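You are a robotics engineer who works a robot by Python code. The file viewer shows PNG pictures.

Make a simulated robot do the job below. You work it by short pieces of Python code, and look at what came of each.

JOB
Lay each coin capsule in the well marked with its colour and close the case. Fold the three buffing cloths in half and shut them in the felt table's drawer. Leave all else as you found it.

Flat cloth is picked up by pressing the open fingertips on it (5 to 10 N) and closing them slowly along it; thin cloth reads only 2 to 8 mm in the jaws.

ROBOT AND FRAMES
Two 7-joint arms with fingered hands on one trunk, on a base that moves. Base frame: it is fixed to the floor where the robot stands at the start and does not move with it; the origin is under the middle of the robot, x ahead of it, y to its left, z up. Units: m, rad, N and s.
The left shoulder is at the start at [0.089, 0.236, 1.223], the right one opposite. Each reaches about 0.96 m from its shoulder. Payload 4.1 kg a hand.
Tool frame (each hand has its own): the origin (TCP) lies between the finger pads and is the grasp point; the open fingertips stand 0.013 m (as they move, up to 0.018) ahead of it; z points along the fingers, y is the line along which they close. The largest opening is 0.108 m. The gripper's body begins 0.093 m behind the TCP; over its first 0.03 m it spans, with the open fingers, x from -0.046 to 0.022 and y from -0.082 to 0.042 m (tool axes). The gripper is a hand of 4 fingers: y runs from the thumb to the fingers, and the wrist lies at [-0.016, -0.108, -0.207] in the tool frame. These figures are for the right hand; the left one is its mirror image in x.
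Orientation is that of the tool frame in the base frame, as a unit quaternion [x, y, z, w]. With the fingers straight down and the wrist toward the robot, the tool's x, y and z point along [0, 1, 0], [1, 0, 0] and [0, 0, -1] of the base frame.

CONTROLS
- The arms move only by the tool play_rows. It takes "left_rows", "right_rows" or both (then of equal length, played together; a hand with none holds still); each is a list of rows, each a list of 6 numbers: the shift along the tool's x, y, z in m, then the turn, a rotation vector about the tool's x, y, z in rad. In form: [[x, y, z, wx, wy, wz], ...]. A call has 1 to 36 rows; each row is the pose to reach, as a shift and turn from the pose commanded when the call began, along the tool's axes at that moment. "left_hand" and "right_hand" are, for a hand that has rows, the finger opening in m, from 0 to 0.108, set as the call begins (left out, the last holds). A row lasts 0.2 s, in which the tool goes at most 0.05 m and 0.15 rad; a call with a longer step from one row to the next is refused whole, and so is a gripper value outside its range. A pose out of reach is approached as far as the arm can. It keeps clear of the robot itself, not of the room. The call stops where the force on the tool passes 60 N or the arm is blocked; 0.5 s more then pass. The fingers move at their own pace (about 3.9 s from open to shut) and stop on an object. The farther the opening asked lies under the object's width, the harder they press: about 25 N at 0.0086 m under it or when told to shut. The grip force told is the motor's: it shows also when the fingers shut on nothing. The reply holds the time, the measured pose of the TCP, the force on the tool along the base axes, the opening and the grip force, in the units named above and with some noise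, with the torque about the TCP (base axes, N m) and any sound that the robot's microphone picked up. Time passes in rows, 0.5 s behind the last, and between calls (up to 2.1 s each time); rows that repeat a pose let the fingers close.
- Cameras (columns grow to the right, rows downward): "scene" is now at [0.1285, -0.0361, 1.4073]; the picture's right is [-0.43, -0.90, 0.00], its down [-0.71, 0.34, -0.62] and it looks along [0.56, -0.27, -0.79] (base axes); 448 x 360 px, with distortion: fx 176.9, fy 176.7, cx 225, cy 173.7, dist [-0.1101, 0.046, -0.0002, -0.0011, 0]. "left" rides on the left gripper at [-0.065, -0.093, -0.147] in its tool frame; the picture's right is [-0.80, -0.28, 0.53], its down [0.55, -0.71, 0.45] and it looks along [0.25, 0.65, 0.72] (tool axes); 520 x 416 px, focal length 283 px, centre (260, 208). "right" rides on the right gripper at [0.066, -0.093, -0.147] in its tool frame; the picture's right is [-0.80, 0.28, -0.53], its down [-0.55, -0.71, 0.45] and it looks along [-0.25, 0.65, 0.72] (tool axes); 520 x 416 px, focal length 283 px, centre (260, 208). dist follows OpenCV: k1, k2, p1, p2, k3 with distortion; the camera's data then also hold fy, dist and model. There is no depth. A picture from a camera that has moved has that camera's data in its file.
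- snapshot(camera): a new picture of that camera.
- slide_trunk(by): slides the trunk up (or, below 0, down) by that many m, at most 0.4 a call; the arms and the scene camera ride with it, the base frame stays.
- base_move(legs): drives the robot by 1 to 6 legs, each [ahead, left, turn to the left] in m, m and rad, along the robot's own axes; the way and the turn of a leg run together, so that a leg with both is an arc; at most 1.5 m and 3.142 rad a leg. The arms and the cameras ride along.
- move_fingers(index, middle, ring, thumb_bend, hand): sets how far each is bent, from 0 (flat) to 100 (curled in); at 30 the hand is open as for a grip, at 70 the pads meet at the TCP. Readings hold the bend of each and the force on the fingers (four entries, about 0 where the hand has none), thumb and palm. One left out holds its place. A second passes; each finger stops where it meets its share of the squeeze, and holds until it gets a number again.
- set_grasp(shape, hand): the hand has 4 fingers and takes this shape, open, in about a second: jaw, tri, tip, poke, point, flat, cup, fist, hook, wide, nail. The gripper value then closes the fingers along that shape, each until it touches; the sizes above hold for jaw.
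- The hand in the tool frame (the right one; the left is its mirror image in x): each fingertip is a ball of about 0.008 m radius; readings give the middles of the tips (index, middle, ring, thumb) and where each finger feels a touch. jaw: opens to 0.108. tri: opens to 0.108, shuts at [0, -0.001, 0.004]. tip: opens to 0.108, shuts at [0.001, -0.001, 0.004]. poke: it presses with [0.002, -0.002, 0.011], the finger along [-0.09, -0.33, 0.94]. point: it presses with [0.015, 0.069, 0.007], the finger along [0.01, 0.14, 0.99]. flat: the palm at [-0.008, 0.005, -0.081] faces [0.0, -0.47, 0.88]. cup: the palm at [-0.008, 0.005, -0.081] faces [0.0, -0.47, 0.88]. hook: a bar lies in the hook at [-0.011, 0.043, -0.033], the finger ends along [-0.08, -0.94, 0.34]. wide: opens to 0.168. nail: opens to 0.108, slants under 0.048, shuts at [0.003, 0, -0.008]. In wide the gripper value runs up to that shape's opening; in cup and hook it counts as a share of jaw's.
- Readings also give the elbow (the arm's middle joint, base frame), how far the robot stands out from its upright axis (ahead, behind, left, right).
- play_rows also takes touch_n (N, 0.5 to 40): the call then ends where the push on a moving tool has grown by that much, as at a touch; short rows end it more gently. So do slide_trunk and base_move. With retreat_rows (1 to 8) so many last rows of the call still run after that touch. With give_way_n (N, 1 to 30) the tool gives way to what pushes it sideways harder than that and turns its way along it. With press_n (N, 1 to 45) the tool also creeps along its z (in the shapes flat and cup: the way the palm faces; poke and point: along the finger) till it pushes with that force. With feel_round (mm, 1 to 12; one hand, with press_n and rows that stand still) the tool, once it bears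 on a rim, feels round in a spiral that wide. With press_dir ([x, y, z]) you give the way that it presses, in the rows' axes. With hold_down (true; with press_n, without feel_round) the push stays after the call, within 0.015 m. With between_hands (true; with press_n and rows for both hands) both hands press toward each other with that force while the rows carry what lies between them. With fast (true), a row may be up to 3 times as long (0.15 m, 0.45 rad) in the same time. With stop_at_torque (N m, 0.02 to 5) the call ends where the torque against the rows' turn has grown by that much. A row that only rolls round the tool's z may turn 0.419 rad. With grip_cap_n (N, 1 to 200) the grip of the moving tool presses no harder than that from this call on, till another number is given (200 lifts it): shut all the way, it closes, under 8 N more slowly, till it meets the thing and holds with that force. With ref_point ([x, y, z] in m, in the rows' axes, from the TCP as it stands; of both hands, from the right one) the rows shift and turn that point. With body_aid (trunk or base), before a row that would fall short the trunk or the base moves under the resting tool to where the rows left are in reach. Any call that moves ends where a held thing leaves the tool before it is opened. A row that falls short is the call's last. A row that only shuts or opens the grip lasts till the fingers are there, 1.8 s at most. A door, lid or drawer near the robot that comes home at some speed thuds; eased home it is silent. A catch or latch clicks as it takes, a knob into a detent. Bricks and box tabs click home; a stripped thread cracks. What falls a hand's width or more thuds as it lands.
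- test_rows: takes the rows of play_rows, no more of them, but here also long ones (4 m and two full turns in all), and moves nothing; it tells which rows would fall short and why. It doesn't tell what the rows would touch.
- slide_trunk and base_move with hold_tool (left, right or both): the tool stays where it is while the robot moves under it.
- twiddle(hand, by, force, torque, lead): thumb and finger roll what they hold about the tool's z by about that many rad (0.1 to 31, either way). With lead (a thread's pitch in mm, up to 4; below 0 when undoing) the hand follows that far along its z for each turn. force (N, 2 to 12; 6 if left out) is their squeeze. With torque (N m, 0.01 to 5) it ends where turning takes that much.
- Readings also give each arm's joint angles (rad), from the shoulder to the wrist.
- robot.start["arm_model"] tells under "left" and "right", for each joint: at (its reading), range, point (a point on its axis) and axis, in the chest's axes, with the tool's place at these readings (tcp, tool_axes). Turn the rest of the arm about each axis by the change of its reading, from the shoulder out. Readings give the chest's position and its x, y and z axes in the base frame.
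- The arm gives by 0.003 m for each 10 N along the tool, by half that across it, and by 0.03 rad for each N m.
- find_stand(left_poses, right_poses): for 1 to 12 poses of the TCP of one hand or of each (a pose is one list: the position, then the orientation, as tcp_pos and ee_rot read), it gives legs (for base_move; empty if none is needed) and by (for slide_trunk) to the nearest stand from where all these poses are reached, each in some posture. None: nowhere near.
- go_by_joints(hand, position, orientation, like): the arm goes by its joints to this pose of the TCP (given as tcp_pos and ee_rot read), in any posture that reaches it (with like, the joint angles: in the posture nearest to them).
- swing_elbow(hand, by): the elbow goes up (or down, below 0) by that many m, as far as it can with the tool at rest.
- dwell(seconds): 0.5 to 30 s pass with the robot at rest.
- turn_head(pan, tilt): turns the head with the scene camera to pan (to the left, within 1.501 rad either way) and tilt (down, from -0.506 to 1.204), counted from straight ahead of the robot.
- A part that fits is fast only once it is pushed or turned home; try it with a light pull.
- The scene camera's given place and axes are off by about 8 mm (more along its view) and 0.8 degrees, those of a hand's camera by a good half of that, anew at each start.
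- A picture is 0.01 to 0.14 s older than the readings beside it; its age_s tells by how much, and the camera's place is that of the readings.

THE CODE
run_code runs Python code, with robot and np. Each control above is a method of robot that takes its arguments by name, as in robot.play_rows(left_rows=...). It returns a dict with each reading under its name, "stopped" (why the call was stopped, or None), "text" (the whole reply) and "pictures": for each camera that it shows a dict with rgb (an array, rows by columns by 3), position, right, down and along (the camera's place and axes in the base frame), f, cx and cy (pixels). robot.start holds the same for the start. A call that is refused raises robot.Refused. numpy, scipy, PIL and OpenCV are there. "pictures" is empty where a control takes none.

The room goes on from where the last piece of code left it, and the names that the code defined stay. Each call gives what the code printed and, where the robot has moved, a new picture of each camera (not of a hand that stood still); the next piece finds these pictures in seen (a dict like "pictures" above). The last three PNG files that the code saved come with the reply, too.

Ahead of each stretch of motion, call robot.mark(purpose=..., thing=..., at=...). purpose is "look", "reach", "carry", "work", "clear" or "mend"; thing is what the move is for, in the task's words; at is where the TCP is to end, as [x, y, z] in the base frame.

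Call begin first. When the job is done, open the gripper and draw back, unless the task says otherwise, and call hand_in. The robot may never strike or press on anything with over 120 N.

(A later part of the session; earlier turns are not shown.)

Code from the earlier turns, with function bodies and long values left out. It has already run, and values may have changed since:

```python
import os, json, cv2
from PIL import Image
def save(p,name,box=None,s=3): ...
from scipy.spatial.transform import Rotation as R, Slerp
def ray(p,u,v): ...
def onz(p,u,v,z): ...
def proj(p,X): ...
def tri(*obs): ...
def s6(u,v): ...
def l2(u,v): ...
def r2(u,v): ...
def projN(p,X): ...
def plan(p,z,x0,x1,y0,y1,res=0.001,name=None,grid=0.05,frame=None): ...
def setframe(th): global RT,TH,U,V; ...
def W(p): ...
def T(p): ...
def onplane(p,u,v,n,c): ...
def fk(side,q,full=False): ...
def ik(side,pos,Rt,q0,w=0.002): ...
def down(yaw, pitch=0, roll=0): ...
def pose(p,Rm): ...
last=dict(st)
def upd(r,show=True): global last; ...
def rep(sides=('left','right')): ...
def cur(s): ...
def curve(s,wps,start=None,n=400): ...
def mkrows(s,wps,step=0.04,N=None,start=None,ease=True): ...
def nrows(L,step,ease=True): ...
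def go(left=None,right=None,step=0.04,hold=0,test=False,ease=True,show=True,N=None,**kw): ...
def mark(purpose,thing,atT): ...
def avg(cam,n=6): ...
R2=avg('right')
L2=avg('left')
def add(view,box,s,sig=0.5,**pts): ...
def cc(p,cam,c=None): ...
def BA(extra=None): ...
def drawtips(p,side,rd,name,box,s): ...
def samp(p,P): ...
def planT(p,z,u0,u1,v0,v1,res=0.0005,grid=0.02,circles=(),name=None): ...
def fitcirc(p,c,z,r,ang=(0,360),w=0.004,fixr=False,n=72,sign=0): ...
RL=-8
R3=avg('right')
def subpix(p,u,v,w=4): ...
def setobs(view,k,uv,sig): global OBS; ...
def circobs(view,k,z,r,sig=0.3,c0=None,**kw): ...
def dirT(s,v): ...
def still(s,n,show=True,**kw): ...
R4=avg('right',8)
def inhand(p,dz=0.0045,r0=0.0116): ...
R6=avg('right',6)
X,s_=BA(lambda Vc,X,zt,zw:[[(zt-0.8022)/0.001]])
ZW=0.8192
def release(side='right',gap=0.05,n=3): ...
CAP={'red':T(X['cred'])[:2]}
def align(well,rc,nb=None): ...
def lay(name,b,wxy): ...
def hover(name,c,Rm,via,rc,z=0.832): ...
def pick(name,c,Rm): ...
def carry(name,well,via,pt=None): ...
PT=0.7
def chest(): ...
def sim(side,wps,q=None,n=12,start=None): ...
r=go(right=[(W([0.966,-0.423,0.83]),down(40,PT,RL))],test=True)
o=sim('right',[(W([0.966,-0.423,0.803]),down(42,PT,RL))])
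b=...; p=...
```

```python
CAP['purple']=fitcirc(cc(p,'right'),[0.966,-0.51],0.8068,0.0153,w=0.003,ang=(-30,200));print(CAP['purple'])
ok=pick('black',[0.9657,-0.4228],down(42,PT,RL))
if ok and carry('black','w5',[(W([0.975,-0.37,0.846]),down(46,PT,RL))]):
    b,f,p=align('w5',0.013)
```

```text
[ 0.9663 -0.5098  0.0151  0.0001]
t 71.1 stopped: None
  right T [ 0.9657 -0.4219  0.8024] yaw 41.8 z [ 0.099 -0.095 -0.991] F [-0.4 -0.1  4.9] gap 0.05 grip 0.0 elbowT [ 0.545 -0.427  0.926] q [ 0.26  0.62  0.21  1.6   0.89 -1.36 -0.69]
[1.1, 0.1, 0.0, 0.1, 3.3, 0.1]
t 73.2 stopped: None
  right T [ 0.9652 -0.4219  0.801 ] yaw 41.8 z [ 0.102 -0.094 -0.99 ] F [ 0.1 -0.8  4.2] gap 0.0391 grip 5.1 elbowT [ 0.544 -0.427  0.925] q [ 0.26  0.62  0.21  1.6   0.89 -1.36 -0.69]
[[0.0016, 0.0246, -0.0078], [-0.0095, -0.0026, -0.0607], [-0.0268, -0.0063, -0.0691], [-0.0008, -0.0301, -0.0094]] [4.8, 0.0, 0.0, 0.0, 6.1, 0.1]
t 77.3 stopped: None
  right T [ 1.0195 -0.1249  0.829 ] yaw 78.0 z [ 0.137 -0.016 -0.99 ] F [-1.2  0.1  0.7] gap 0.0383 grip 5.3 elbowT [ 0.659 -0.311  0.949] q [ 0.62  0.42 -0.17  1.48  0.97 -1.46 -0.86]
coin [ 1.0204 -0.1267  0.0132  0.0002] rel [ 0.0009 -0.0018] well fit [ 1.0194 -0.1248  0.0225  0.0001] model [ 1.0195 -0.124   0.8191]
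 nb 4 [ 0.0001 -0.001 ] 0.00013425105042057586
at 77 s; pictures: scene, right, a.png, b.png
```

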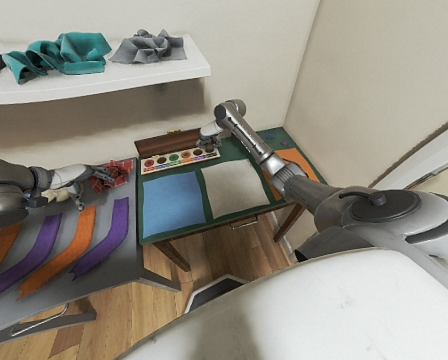

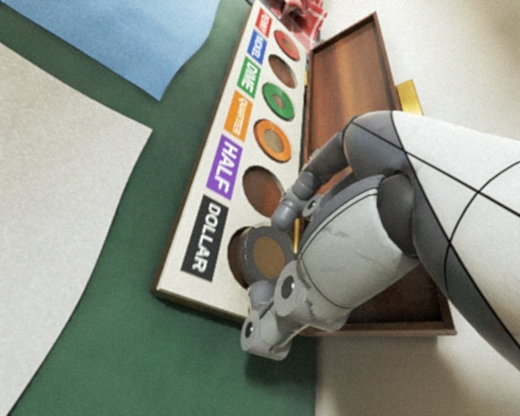

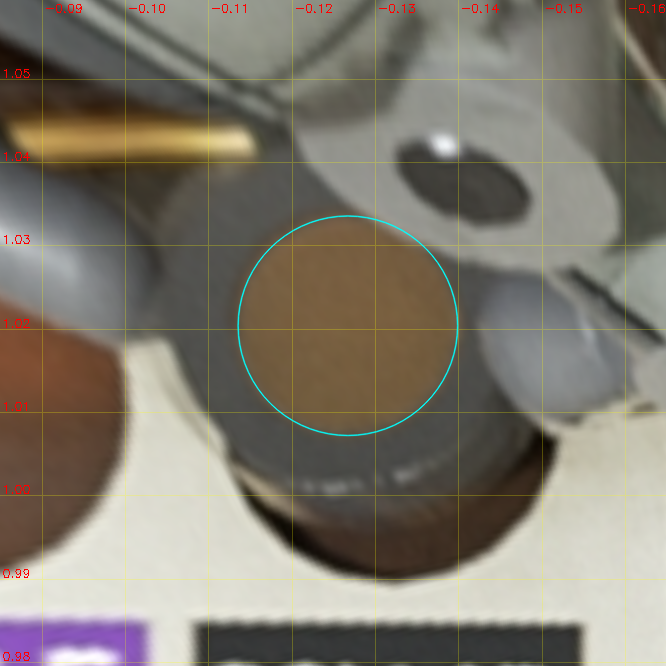

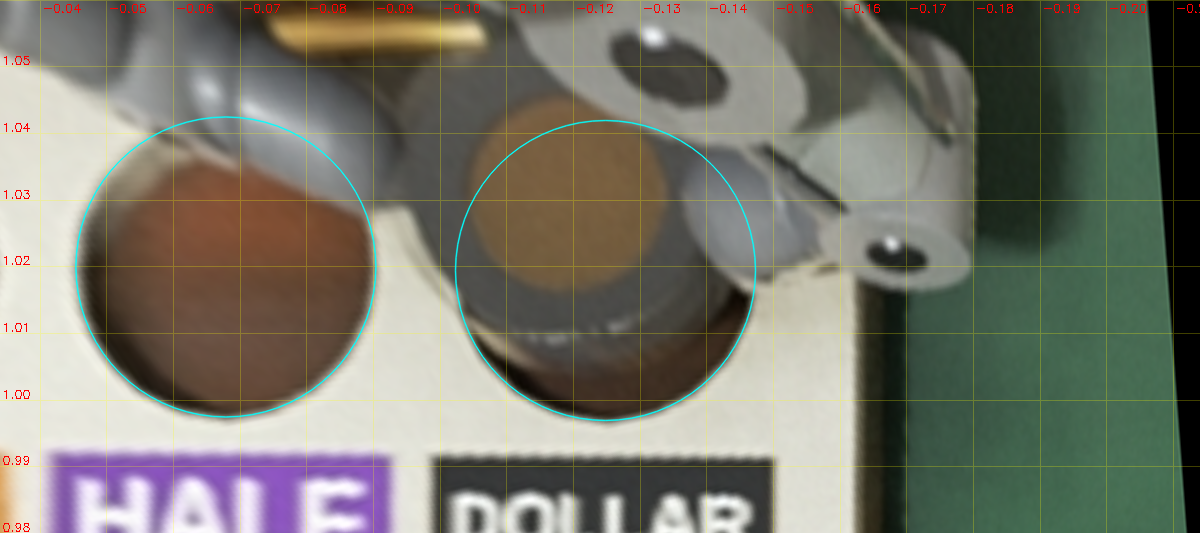

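```python
lay('black',b,[1.0194,-0.1249])
o=sim('right',[(W([0.966,-0.51,0.803]),down(-5,PT,RL))]);print(o[-1],min(x[2][1] for x in o),min(x[3][1] for x in o))
if min(x[2][1] for x in o)>-0.445:
    a,b,p=hover('purple',CAP['purple'][:2],down(-5,PT,RL),[(W([0.995,-0.19,0.856]),down(66,PT,RL)),(W([0.968,-0.43,0.856]),down(4,PT,RL))],0.0152)
```

```text
shift [-0.0007  0.0018]
t 78.3 stopped: None
  right T [ 1.019  -0.1234  0.8206] yaw 78.0 z [ 0.135 -0.018 -0.991] F [-0.4  0.9  1.6] gap 0.0383 grip 5.3 elbowT [ 0.657 -0.31   0.947] q [ 0.61  0.42 -0.18  1.47  0.97 -1.45 -0.87]
[3.9, 0.0, 0.1, 0.0, 4.1, 0.1]
t 80.8 stopped: None
  right T [ 1.0187 -0.123   0.8467] yaw 78.0 z [ 0.137 -0.016 -0.99 ] F [ 0.1  0.6 -0.7] gap 0.0473 grip 0.0 elbowT [ 0.663 -0.314  0.953] q [ 0.63  0.43 -0.17  1.52  0.98 -1.49 -0.83]
(array([ 0.2802,  0.5074,  0.3021,  1.5473,  0.2905, -1.296 , -0.0305]), np.float64(5.9050788013243044e-06), array([ 0.5486, -0.3902,  0.9042]), array([ 0.8568, -0.4877,  1.0088])) -0.3901957671361566 -0.4876818844484941
t 84.9 stopped: None
  right T [ 0.9666 -0.5096  0.832 ] yaw -5.2 z [-0.001 -0.137 -0.991] F [0.2 0.9 0.1] gap 0.05 grip 0.0 elbowT [ 0.55  -0.404  0.913] q [ 0.28  0.55  0.29  1.61  0.32 -1.36  0.01]
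ring [ 0.9667 -0.509   0.0214  0.0005] coin [ 0.9658 -0.5099  0.0152  0.0001]
at 85 s; pictures: scene, right, a.png, b.png
```

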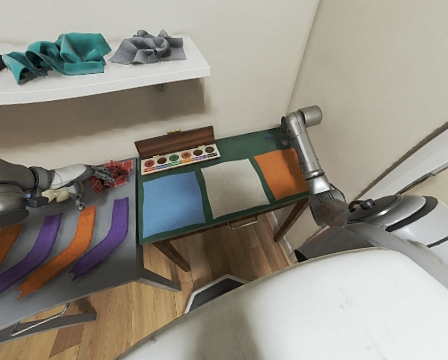

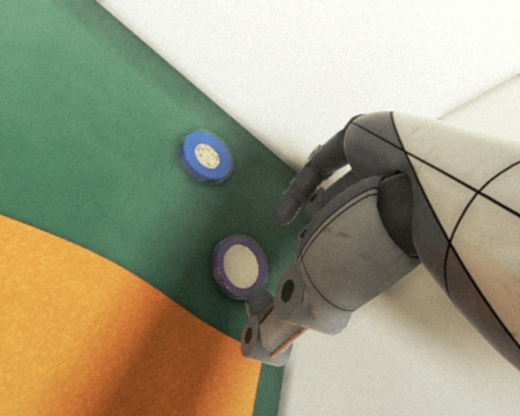

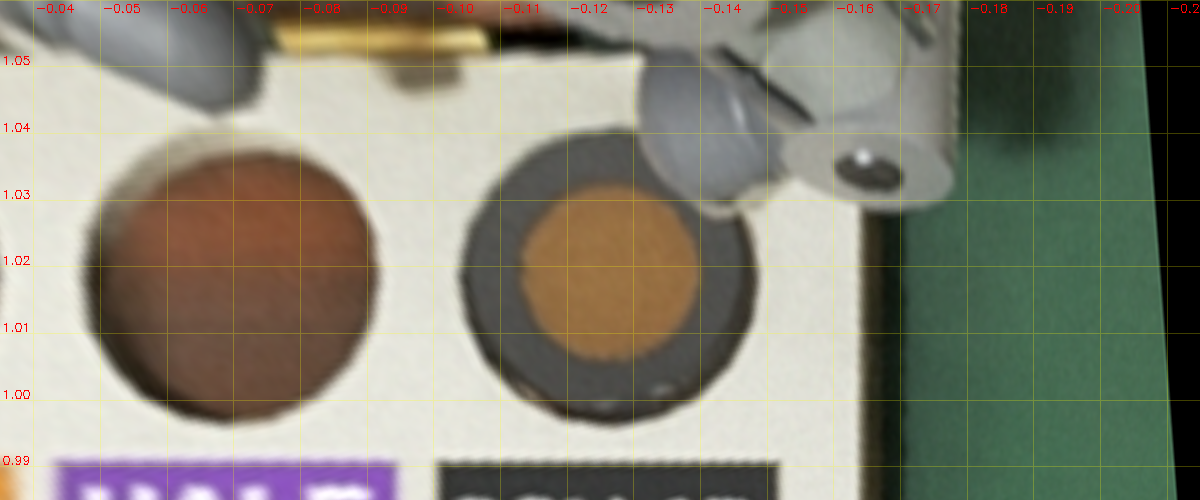

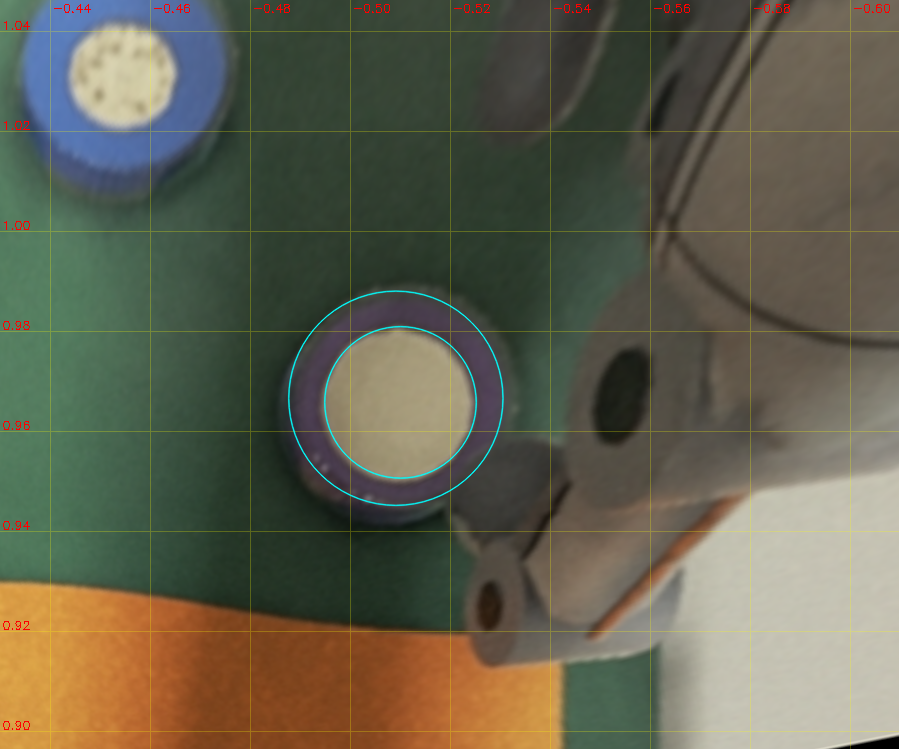

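```python
CAP['blue']=fitcirc(cc(p,'right'),[1.032,-0.454],0.8068,0.0105,w=0.003);print(CAP['blue'])
X['w4']=W([1.0188,-0.0693,ZW]);X['w5']=W([1.0186,-0.1262,ZW]);X['w3']=W([1.0193,-0.0122,ZW]);X['w2']=W([1.0200,0.045,ZW]);X['w1']=W([1.0208,0.1022,ZW]);X['w0']=W([1.0213,0.1593,ZW])
ok=pick('purple',[0.966,-0.5098],down(-5,PT,RL))
if ok and carry('purple','w4',[(W([0.968,-0.45,0.846]),down(2,PT,RL)),(W([0.995,-0.19,0.852]),down(66,PT,RL))]):
    b,f,p=align('w4',0.0152)
```

```text
[ 1.0318 -0.4544  0.0105  0.0001]
t 87.1 stopped: None
  right T [ 0.9662 -0.5098  0.8024] yaw -4.7 z [ 0.006 -0.14  -0.99 ] F [ 0.2 -0.5  3.1] gap 0.05 grip 0.0 elbowT [ 0.541 -0.399  0.906] q [ 0.26  0.53  0.28  1.57  0.31 -1.28 -0.01]
[0.1, 0.0, 0.0, 0.0, 3.2, 0.0]
t 89.1 stopped: None
  right T [ 0.9659 -0.5095  0.8012] yaw -4.7 z [ 0.006 -0.14  -0.99 ] F [-0.6  0.2  3.9] gap 0.0391 grip 4.8 elbowT [ 0.541 -0.399  0.905] q [ 0.26  0.53  0.28  1.56  0.31 -1.28 -0.  ]
[[0.0011, 0.0263, -0.0091], [-0.0099, -0.0023, -0.0614], [-0.0274, -0.0059, -0.0688], [-0.0007, -0.0297, -0.0085]] [3.8, 0.0, 0.0, 0.1, 7.4, 0.1]
t 94.7 stopped: None
  right T [ 1.0196 -0.0702  0.826 ] yaw 77.9 z [ 0.135 -0.02  -0.991] F [-0.   0.2  0.1] gap 0.0391 grip 5.2 elbowT [ 0.666 -0.285  0.95 ] q [ 0.66  0.37 -0.25  1.46  0.92 -1.42 -0.79]
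coin [ 1.0217 -0.0705  0.0153  0.0002] rel [ 0.0021 -0.0003] well fit [ 1.0192 -0.0692  0.0225  0.0001] model [ 1.0188 -0.0693  0.8192]
 nb 3 [0.     0.0002] 9.234369539551368e-05
 nb 5 [0.0003 0.    ] 9.717907003672921e-05
at 95 s; pictures: scene, right, a.png, b.png
```

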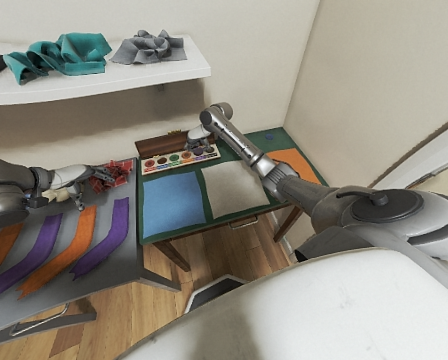

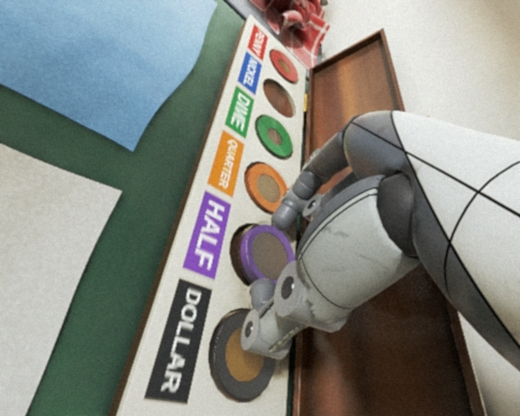

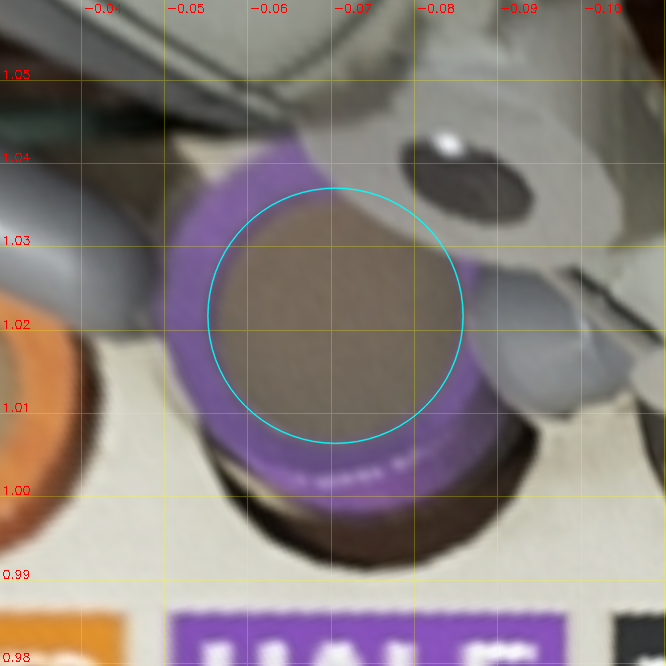

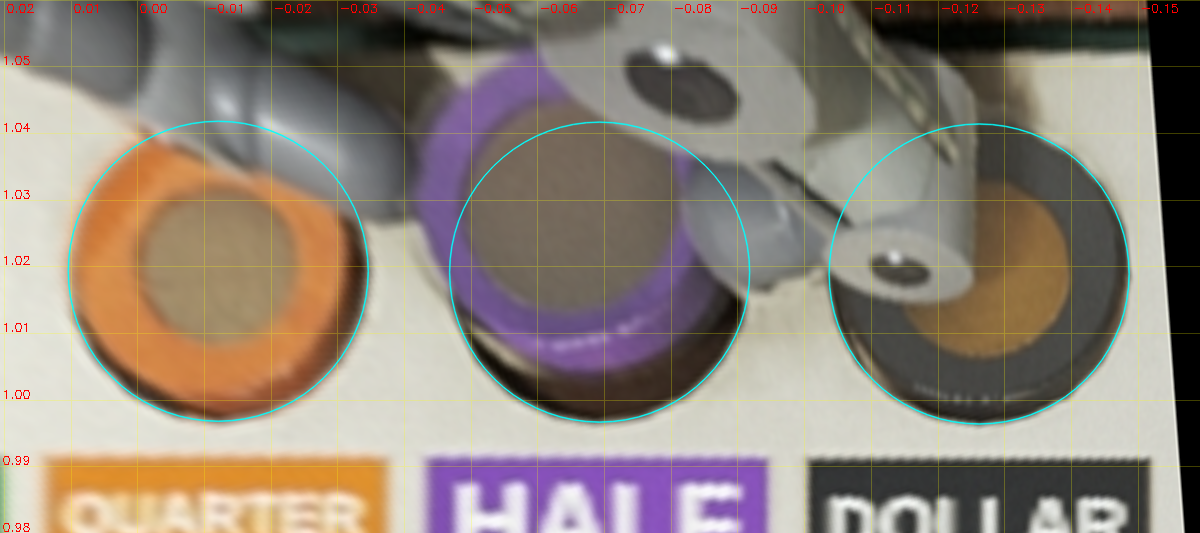

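```python
def lay(name,b,wxy,z=0.8213):
    p,Rm=cur('right');t=T(p)
    d=np.array(wxy[:2])+[0.0003,0]-b[:2];print('shift',d)
    go(right=[(W([t[0]+d[0],t[1]+d[1],z]),Rm)],N=3,show=False);rep(['right']);print(last['right_finger forces'])
    mark('clear',name+' coin capsule',[t[0],t[1],0.846])
    up=np.array(dirT('right',[0,0,1]))
    rows=[list(up*h)+[0,0,0] for h in(0.0005,0.0015,0.0025,0.006,0.015,0.026)]
    upd(robot.play_rows(right_rows=rows,right_hand=0.047),False);rep(['right'])
    p=avg('right',3);planT(cc(p,'right'),ZW,0.985,1.06,t[1]-0.09,t[1]+0.09,0.00015,grid=0.01,name='a.png')
lay('purple',np.array([1.0213,-0.0709]),[1.0191,-0.0692])
via=[(W([0.99,-0.14,0.856]),down(64,PT,RL)),(W([0.995,-0.39,0.856]),down(-32,PT,RL))]
o=sim('right',via+[(W([1.032,-0.4544,0.803]),down(-45,PT,RL))]);print(o[-1],min(x[2][1] for x in o),min(x[3][1] for x in o))
if min(x[2][1] for x in o)>-0.445:
    a,b,p=hover('blue',[1.032,-0.4544],down(-45,PT,RL),via,0.0105)
```

```text
shift [-0.0019  0.0017]
t 95.5 stopped: None
  right T [ 1.0179 -0.0685  0.8217] yaw 77.9 z [ 0.135 -0.02  -0.991] F [-0.2  0.2  0.2] gap 0.0391 grip 5.7 elbowT [ 0.665 -0.284  0.948] q [ 0.65  0.36 -0.26  1.46  0.92 -1.41 -0.79]
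[4.3, 0.0, 0.1, 0.0, 4.3, 0.0]
t 97.9 stopped: None
  right T [ 1.017  -0.0686  0.8476] yaw 77.8 z [ 0.137 -0.021 -0.99 ] F [-1.  -0.3  0. ] gap 0.0481 grip 0.1 elbowT [ 0.67  -0.287  0.955] q [ 0.67  0.38 -0.25  1.51  0.92 -1.45 -0.75]
(array([ 0.5539,  0.3877,  0.1429,  1.1879, -0.2565, -1.4137,  0.7602]), np.float64(2.2895863527552388e-05), array([ 0.6391, -0.315 ,  0.9331]), array([ 0.9627, -0.3671,  1.0088])) -0.3343609159888929 -0.36714696450970996
t 102.9 stopped: None
  right T [ 1.0334 -0.4544  0.8321] yaw -45.0 z [-0.089 -0.107 -0.99 ] F [-0.8 -0.   0.6] gap 0.0499 grip 0.0 elbowT [ 0.644 -0.316  0.937] q [ 0.57  0.39  0.16  1.25 -0.26 -1.49  0.72]
ring [ 1.0323 -0.4531  0.0208  0.0005] coin [ 1.0324 -0.4532  0.0104  0.0001]
at 103 s; pictures: scene, right, a.png, b.png
```

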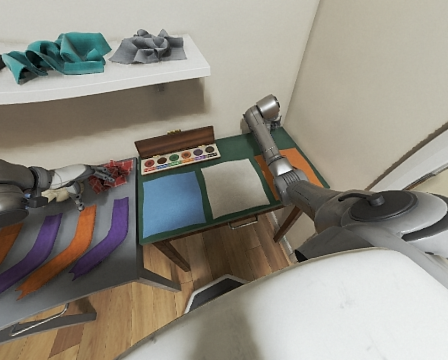

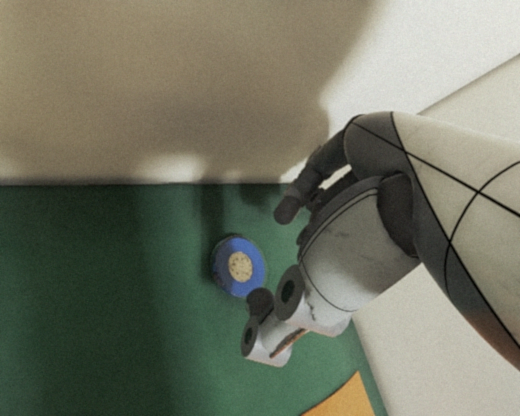

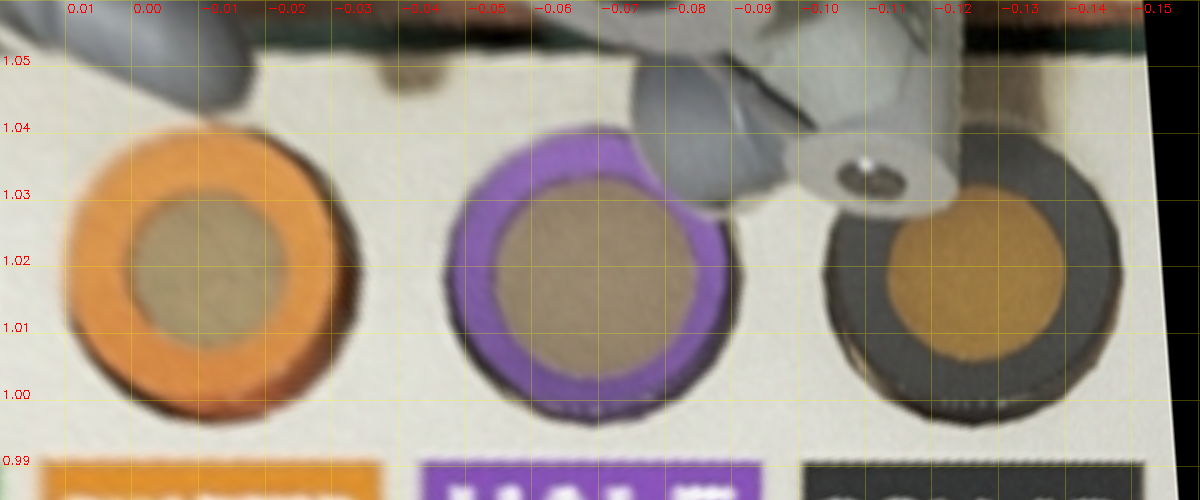

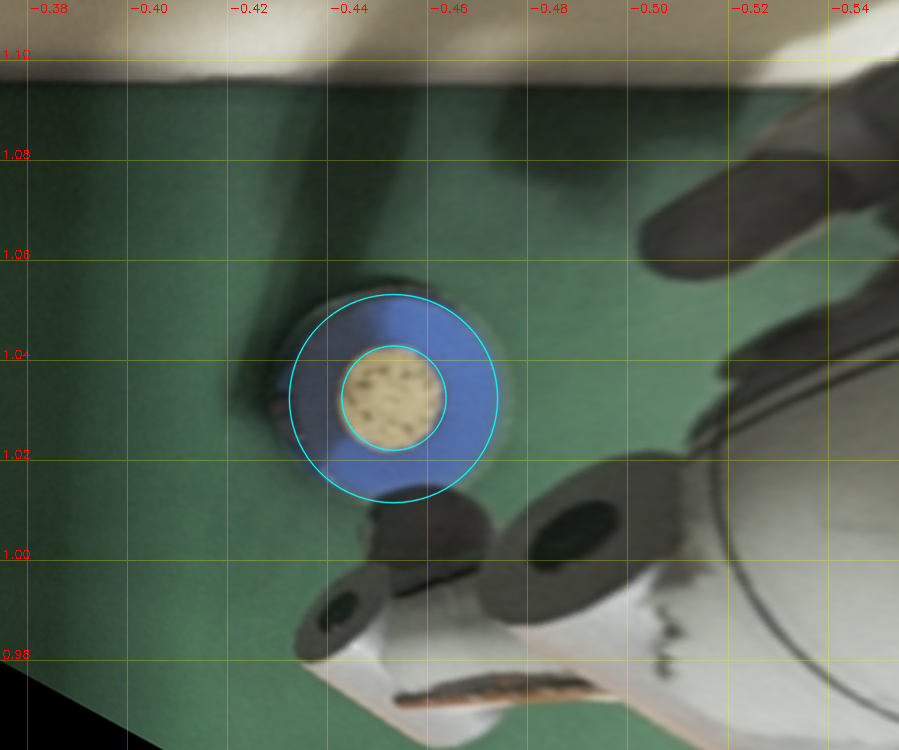

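```python
ok=pick('blue',[1.0324,-0.4532],down(-45,PT,RL))
if ok and carry('blue','w1',[(W([1.005,-0.41,0.846]),down(-38,PT,RL)),(W([0.985,-0.16,0.853]),down(35,PT,RL)),(W([1.0,0.0,0.853]),down(72,PT,RL))]):
    b,f,p=align('w1',0.0105)
```

```text
t 104.9 stopped: None
  right T [ 1.0325 -0.4525  0.8021] yaw -45.0 z [-0.088 -0.109 -0.99 ] F [-0.9  0.8  5.2] gap 0.0499 grip 0.0 elbowT [ 0.637 -0.313  0.93 ] q [ 0.55  0.38  0.15  1.2  -0.27 -1.42  0.75]
[1.1, 0.0, 0.0, 0.0, 4.8, 0.0]
t 106.7 stopped: None
  right T [ 1.0327 -0.4527  0.8005] yaw -45.0 z [-0.088 -0.109 -0.99 ] F [-0.7 -0.9  4.2] gap 0.0398 grip 5.0 elbowT [ 0.637 -0.313  0.93 ] q [ 0.55  0.38  0.15  1.2  -0.27 -1.42  0.75]
[[0.0005, 0.0261, -0.0076], [-0.009, -0.0039, -0.0603], [-0.0273, -0.0066, -0.0673], [-0.0009, -0.0279, -0.0091]] [5.5, 0.1, 0.1, 0.0, 6.2, 0.1]
t 113.4 stopped: None
  right T [1.0204 0.1021 0.8283] yaw 77.9 z [ 0.133 -0.014 -0.991] F [-0.1 -0.3  0.8] gap 0.038 grip 5.0 elbowT [ 0.703 -0.199  0.985] q [ 0.85  0.22 -0.54  1.27  0.86 -1.21 -0.56]
coin [1.0221 0.1018 0.0106 0.0001] rel [ 0.0018 -0.0003] well fit [1.0191 0.1019 0.0225 0.0001] model [1.0208 0.1022 0.8192]
 nb 0 [-0.0021 -0.0003] 0.00013364717475366009
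 nb 2 [-0.0012 -0.0001] 8.716875322145601e-05
at 113 s; pictures: scene, right, a.png, b.png
```

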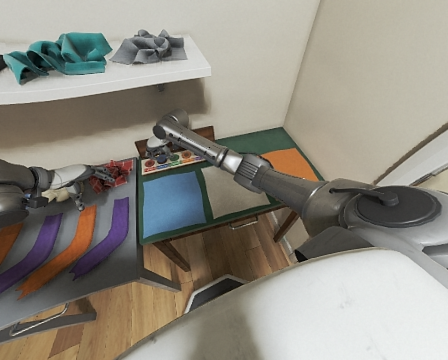

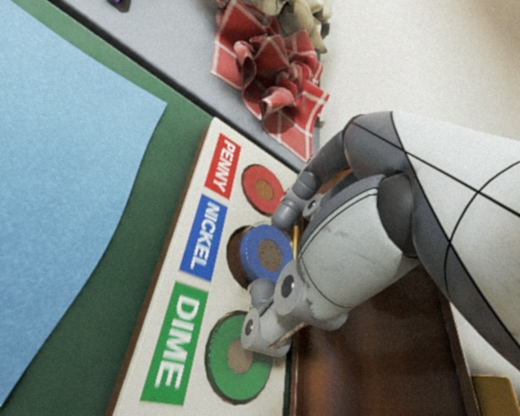

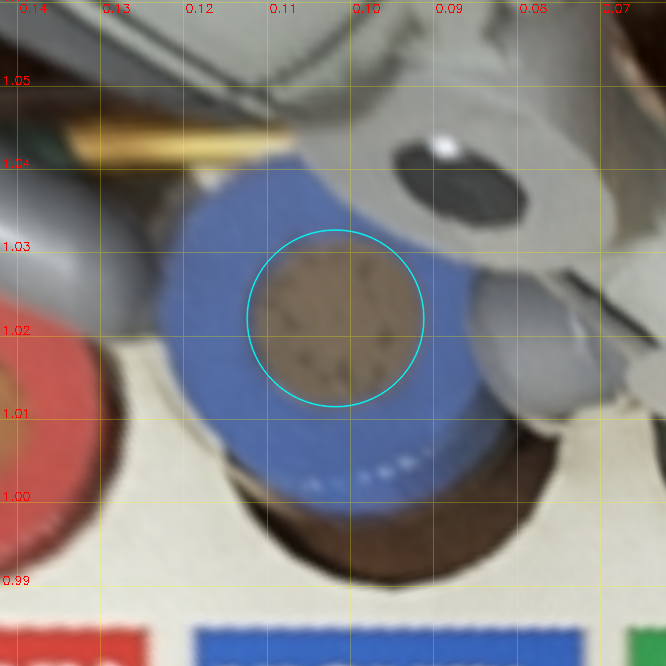

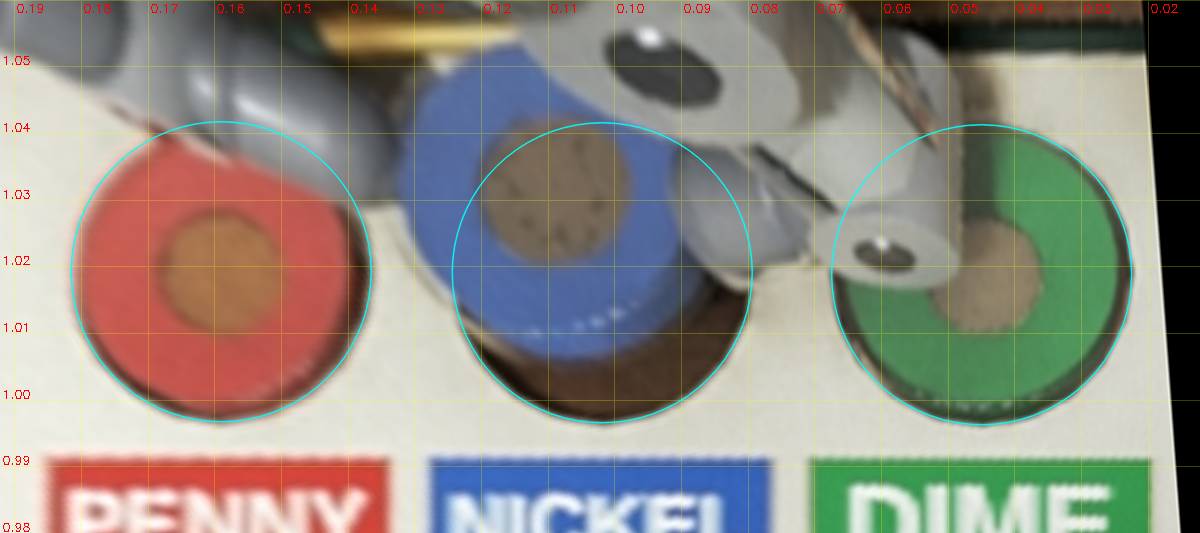

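```python
lay('blue',np.array([1.0214,0.1012]),[1.0191,0.1019],z=0.8208)
R10=avg('right',6);L4=avg('left',6);S4=avg('scene',6)
save(L4,'b.png',(180,0,400,220),5)
save(R10,'c.png',None,2.5)
```

```text
shift [-0.002   0.0007]
t 114.3 stopped: None
  right T [1.0182 0.1027 0.8211] yaw 77.9 z [ 0.131 -0.016 -0.991] F [-0.1  0.2  0.5] gap 0.038 grip 5.6 elbowT [ 0.701 -0.199  0.981] q [ 0.84  0.21 -0.55  1.26  0.86 -1.2  -0.56]
[3.8, 0.1, 0.0, 0.0, 3.7, 0.0]
t 116.7 stopped: None
  right T [1.0177 0.1031 0.8475] yaw 77.9 z [ 0.133 -0.014 -0.991] F [ 0.3 -0.3 -0.1] gap 0.0477 grip 0.0 elbowT [ 0.706 -0.201  0.988] q [ 0.86  0.22 -0.53  1.31  0.86 -1.25 -0.53]
at 117 s; pictures: scene, right, a.png, b.png, c.png
```

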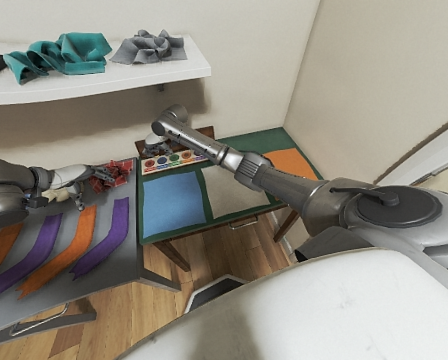

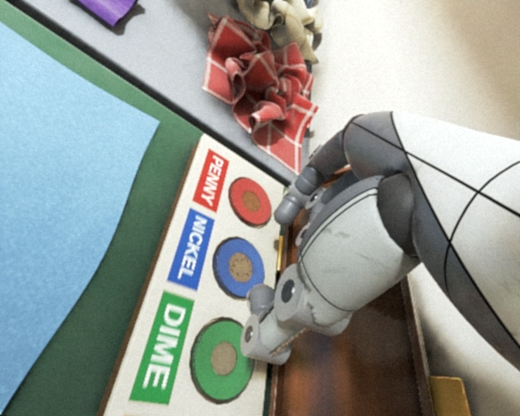

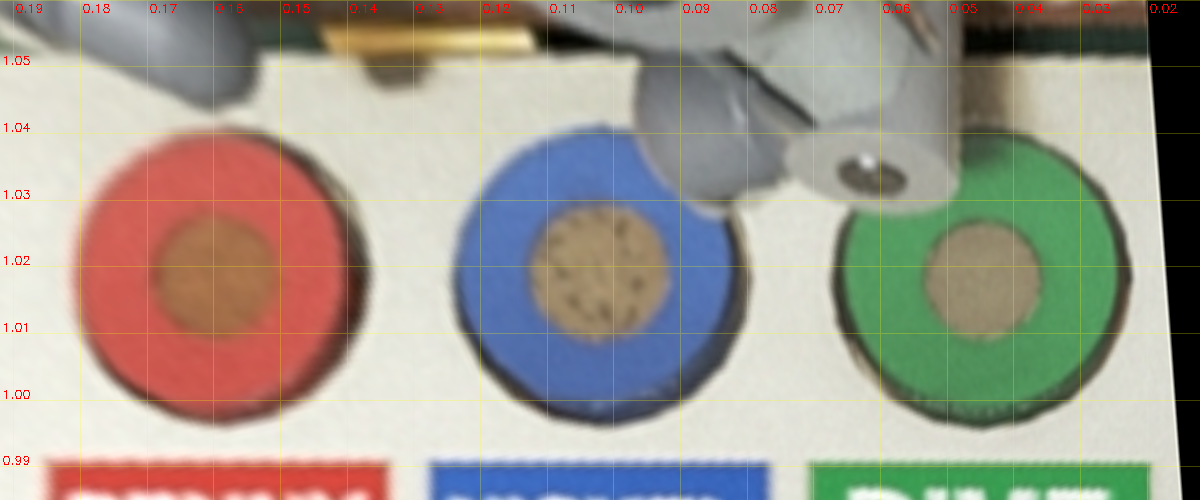

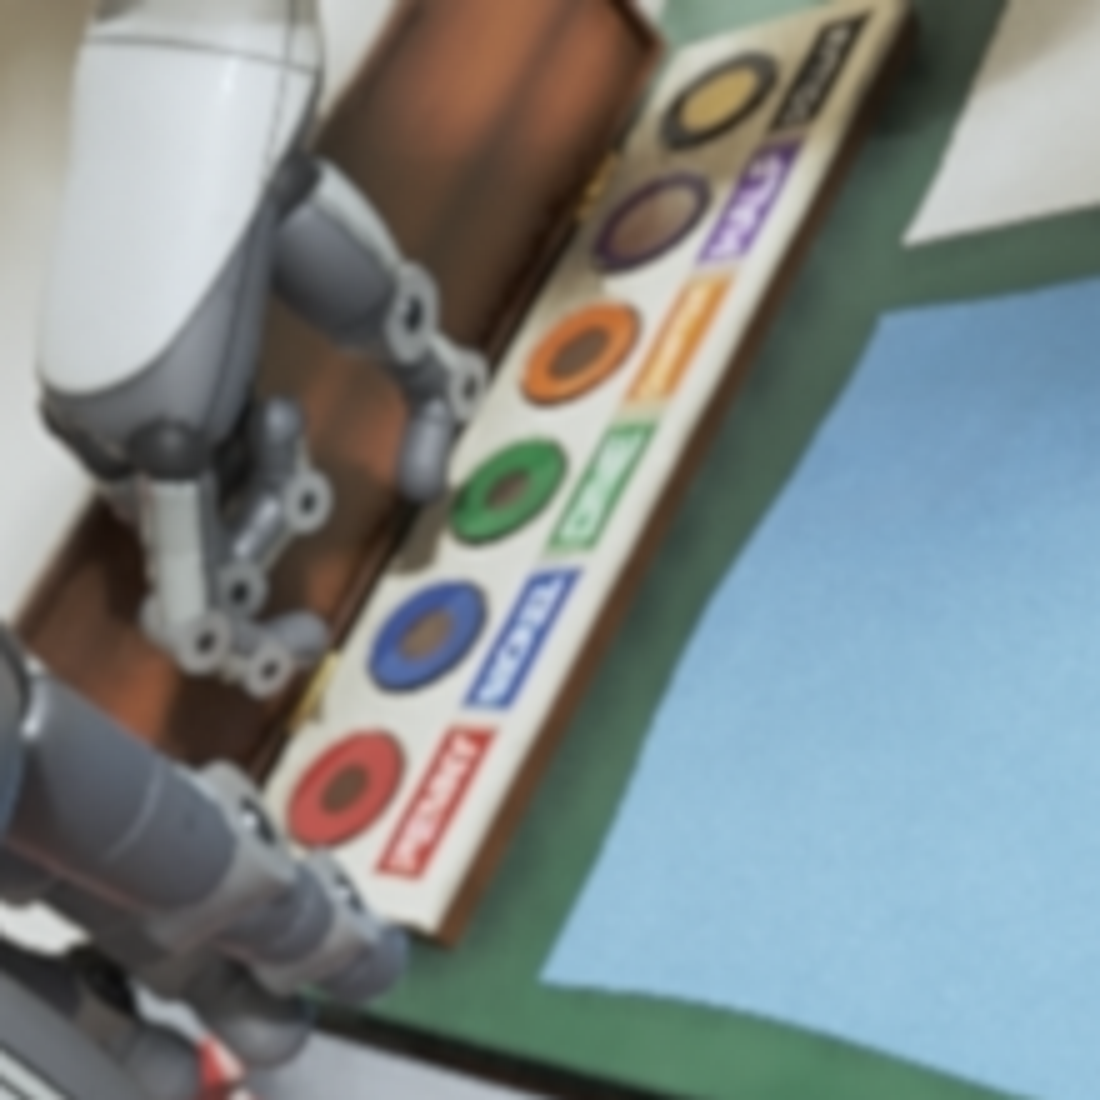

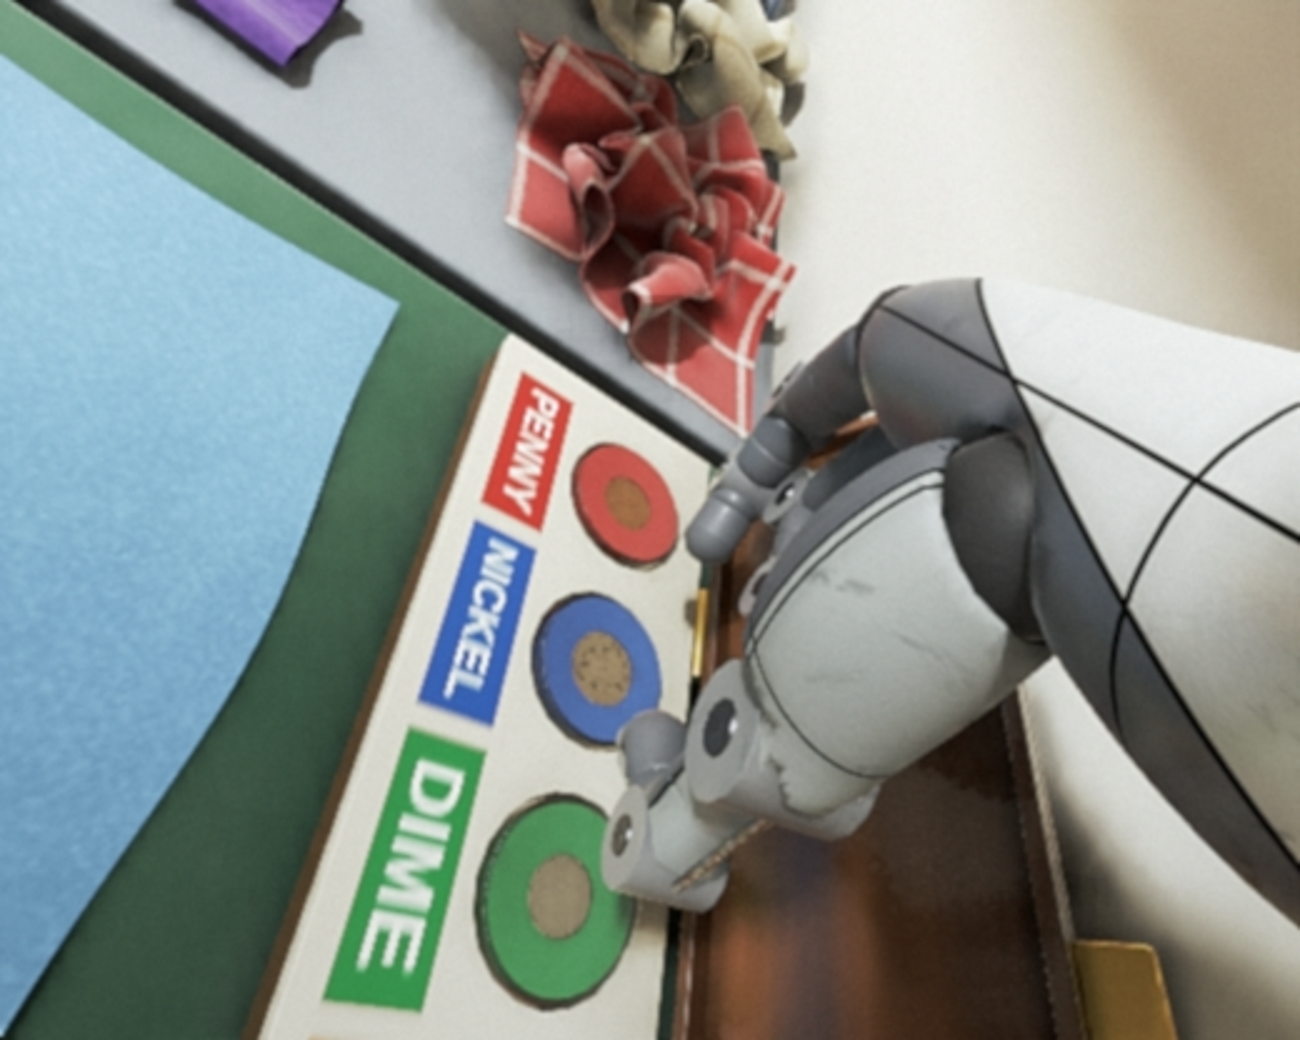

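```python
R3c=cc(R3,'right');L2c=cc(L2,'left');R10c=cc(R10,'right');R2c=cc(R2,'right');R6c=cc(R6,'right')
def tT(*o):
    x,e=tri(*o);return T(x),e
print('tipL',tT((R3c,937/2.5,59/2.5),(L2c,200+62/5,275/5)))
print('tipR',tT((R3c,958/2.5,128/2.5),(L2c,200+157/5,132/5)))
print('baseL',tT((R3c,910/2.5,72/2.5),(L2c,200+95/5,305/5)))
print('baseR',tT((R3c,932/2.5,143/2.5),(L2c,200+188/5,165/5)))
print('tipL now',tT((R10c,1155/2.5,945/2.5),(L2c,200+62/5,275/5)),tT((R10c,1155/2.5,945/2.5),(R3c,937/2.5,59/2.5)))
print(T(X['lidL']),T(X['lidR']))
save(R3,'a.png',(340,0,410,90),11)
save(R4,'b.png',(370,0,470,140),7)
save(R2,'c.png',(150,0,250,120),8)
```

```text
tipL (array([1.0894, 0.048 , 0.9183]), array([0.0001, 0.0001]))
tipR (array([ 1.0885, -0.0115,  0.9177]), array([0.0005, 0.0005]))
baseL (array([1.0849, 0.0483, 0.9062]), array([0.0005, 0.0005]))
baseR (array([ 1.0855, -0.0118,  0.9055]), array([0.0008, 0.0008]))
tipL now (array([1.0912, 0.0468, 0.9172]), array([0.0002, 0.0002])) (array([1.0883, 0.0464, 0.9184]), array([0.0004, 0.0004]))
[1.0915 0.1986 0.9019] [ 1.0835 -0.1628  0.9048]
at 117 s; pictures: a.png, b.png, c.png
```

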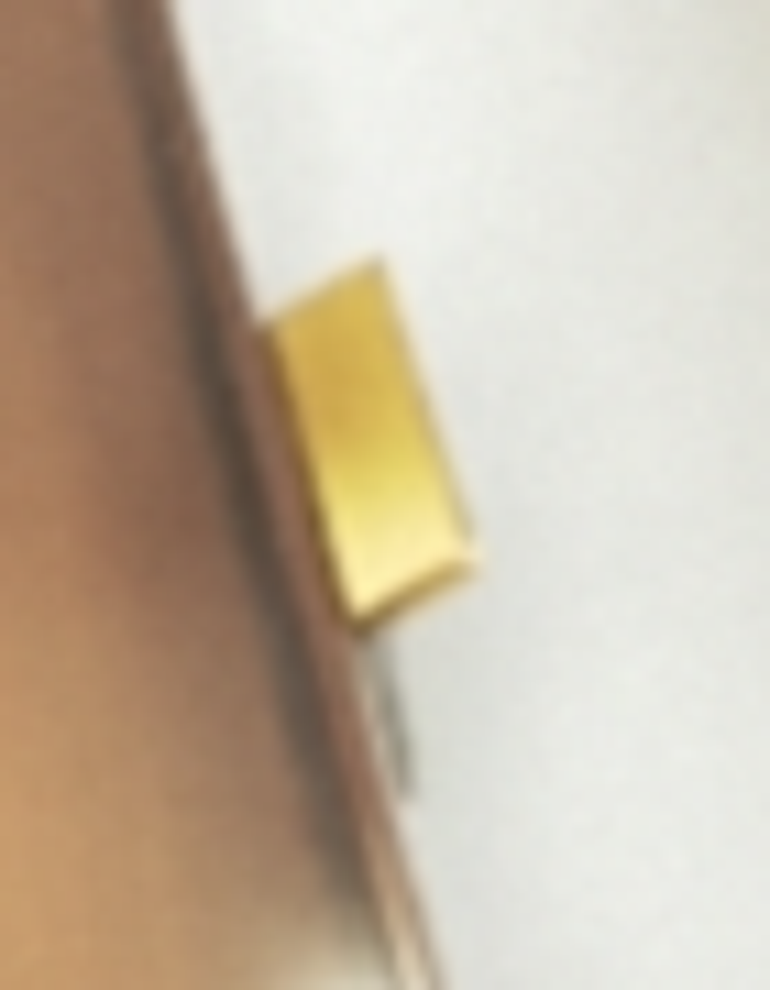

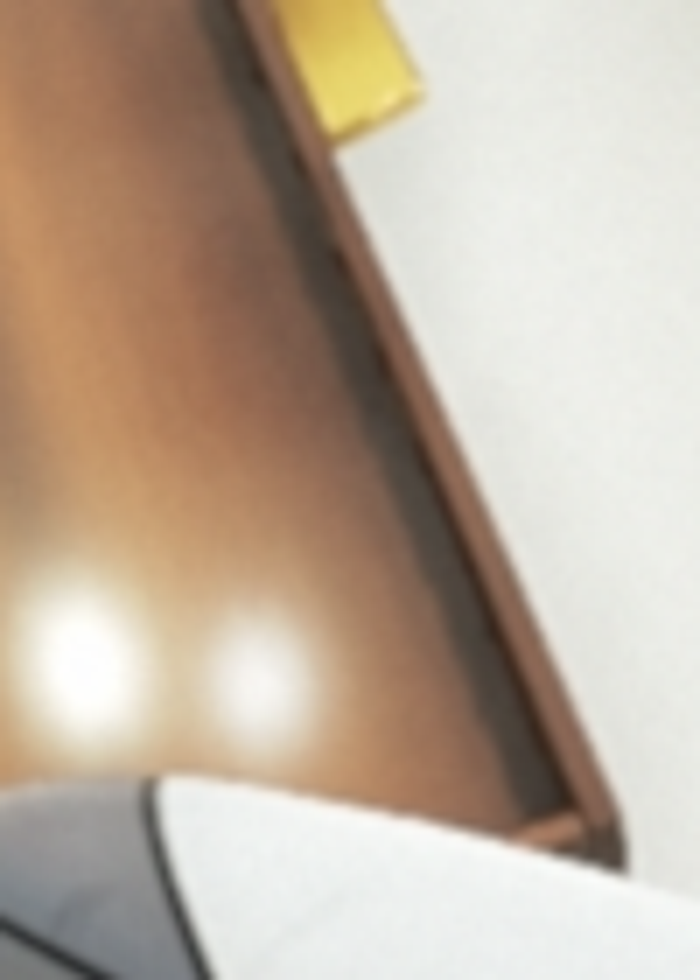

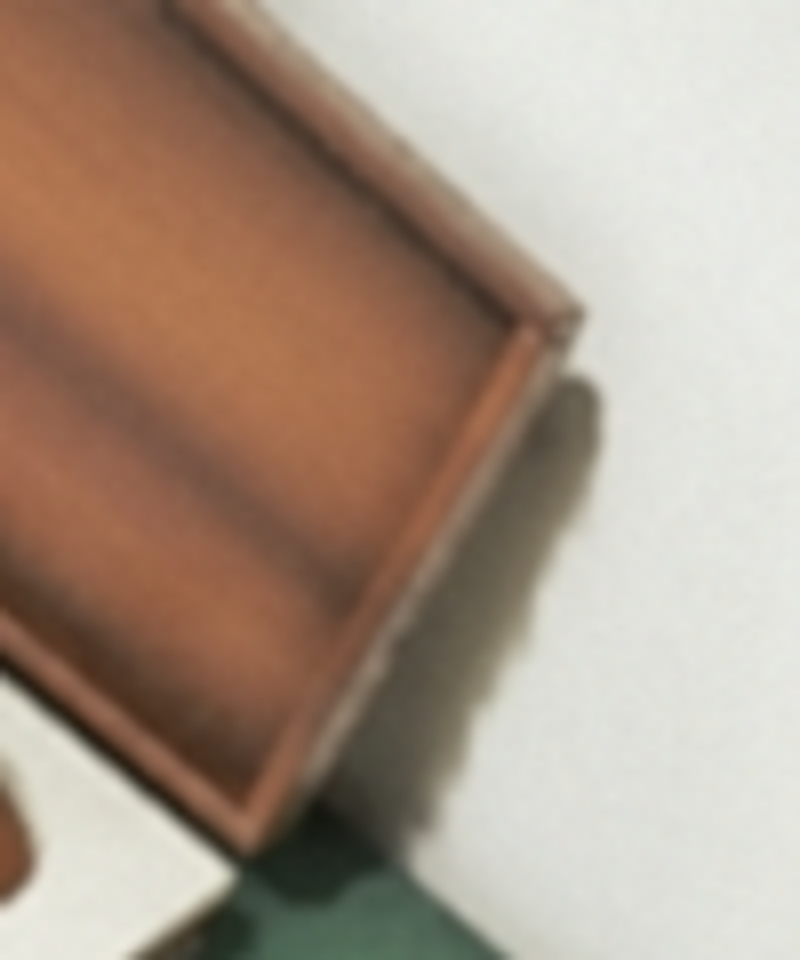

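```python
RLID=down(90,0,-45)
G=np.array([1.088,0.016,0.915])
mark('reach','case lid',G)
upd(robot.set_grasp(shape='tip',hand='right'),False)
wp=[(W([1.01,0.08,0.885]),down(83,0,-20)),(W(G)-RLID@[0,0,0.034],RLID)]
o=sim('right',wp);print(o[-1])
go(right=wp,right_hand=0.076,step=0.03,show=False);rep(['right']);print(last['right_fingertips'])
R11=avg('right',6);L5=avg('left',6);RD11=dict(last)
def overlay(p,pts,name,box=None,s=3,lines=()):
    im=Image.fromarray(np.clip(p['rgb'],0,255).astype(np.uint8)); box=box or (0,0,im.width,im.height)
    im=im.crop(box);im=np.array(im.resize((int(im.width*s),int(im.height*s)),Image.BICUBIC))
    for q in pts:
        uv=(proj(p,W(q))-box[:2])*s; cv2.circle(im,(int(uv[0]),int(uv[1])),3,(255,0,0),-1)
    for a,b in lines:
        A=(proj(p,W(a))-box[:2])*s;B=(proj(p,W(b))-box[:2])*s;cv2.line(im,(int(A[0]),int(A[1])),(int(B[0]),int(B[1])),(0,255,255),1,cv2.LINE_AA)
    Image.fromarray(im).save(name)
tab=[[1.087,0.046,0.918],[1.087,-0.014,0.918],[1.083,0.046,0.906],[1.083,-0.014,0.906]]
overlay(cc(R11,'right'),tab,'a.png',(150,130,370,400),4)
overlay(cc(L5,'left'),tab,'b.png',(170,0,290,110),8)
```

```text
(array([ 0.728 ,  0.4619, -0.5598,  1.6846,  0.6694, -1.0178, -0.8421]), np.float64(5.044284821034353e-06), array([ 0.6871, -0.3012,  0.9764]), array([ 0.9291, -0.0922,  1.0969]))
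t 120.4 stopped: None
  right T [1.0637 0.0154 0.9397] yaw 90.1 z [ 0.709  0.002 -0.705] F [-0.6 -1.7  0.3] gap 0.0772 grip 0.1 elbowT [ 0.685 -0.306  0.977] q [ 0.73  0.47 -0.57  1.7   0.66 -1.02 -0.83]
[[0.0, 0.0459, 0.0036], [-0.0088, -0.0043, -0.0511], [-0.0263, -0.0076, -0.06], [-0.0045, -0.0458, 0.0027]]
at 120 s; pictures: scene, right, a.png, b.png
```

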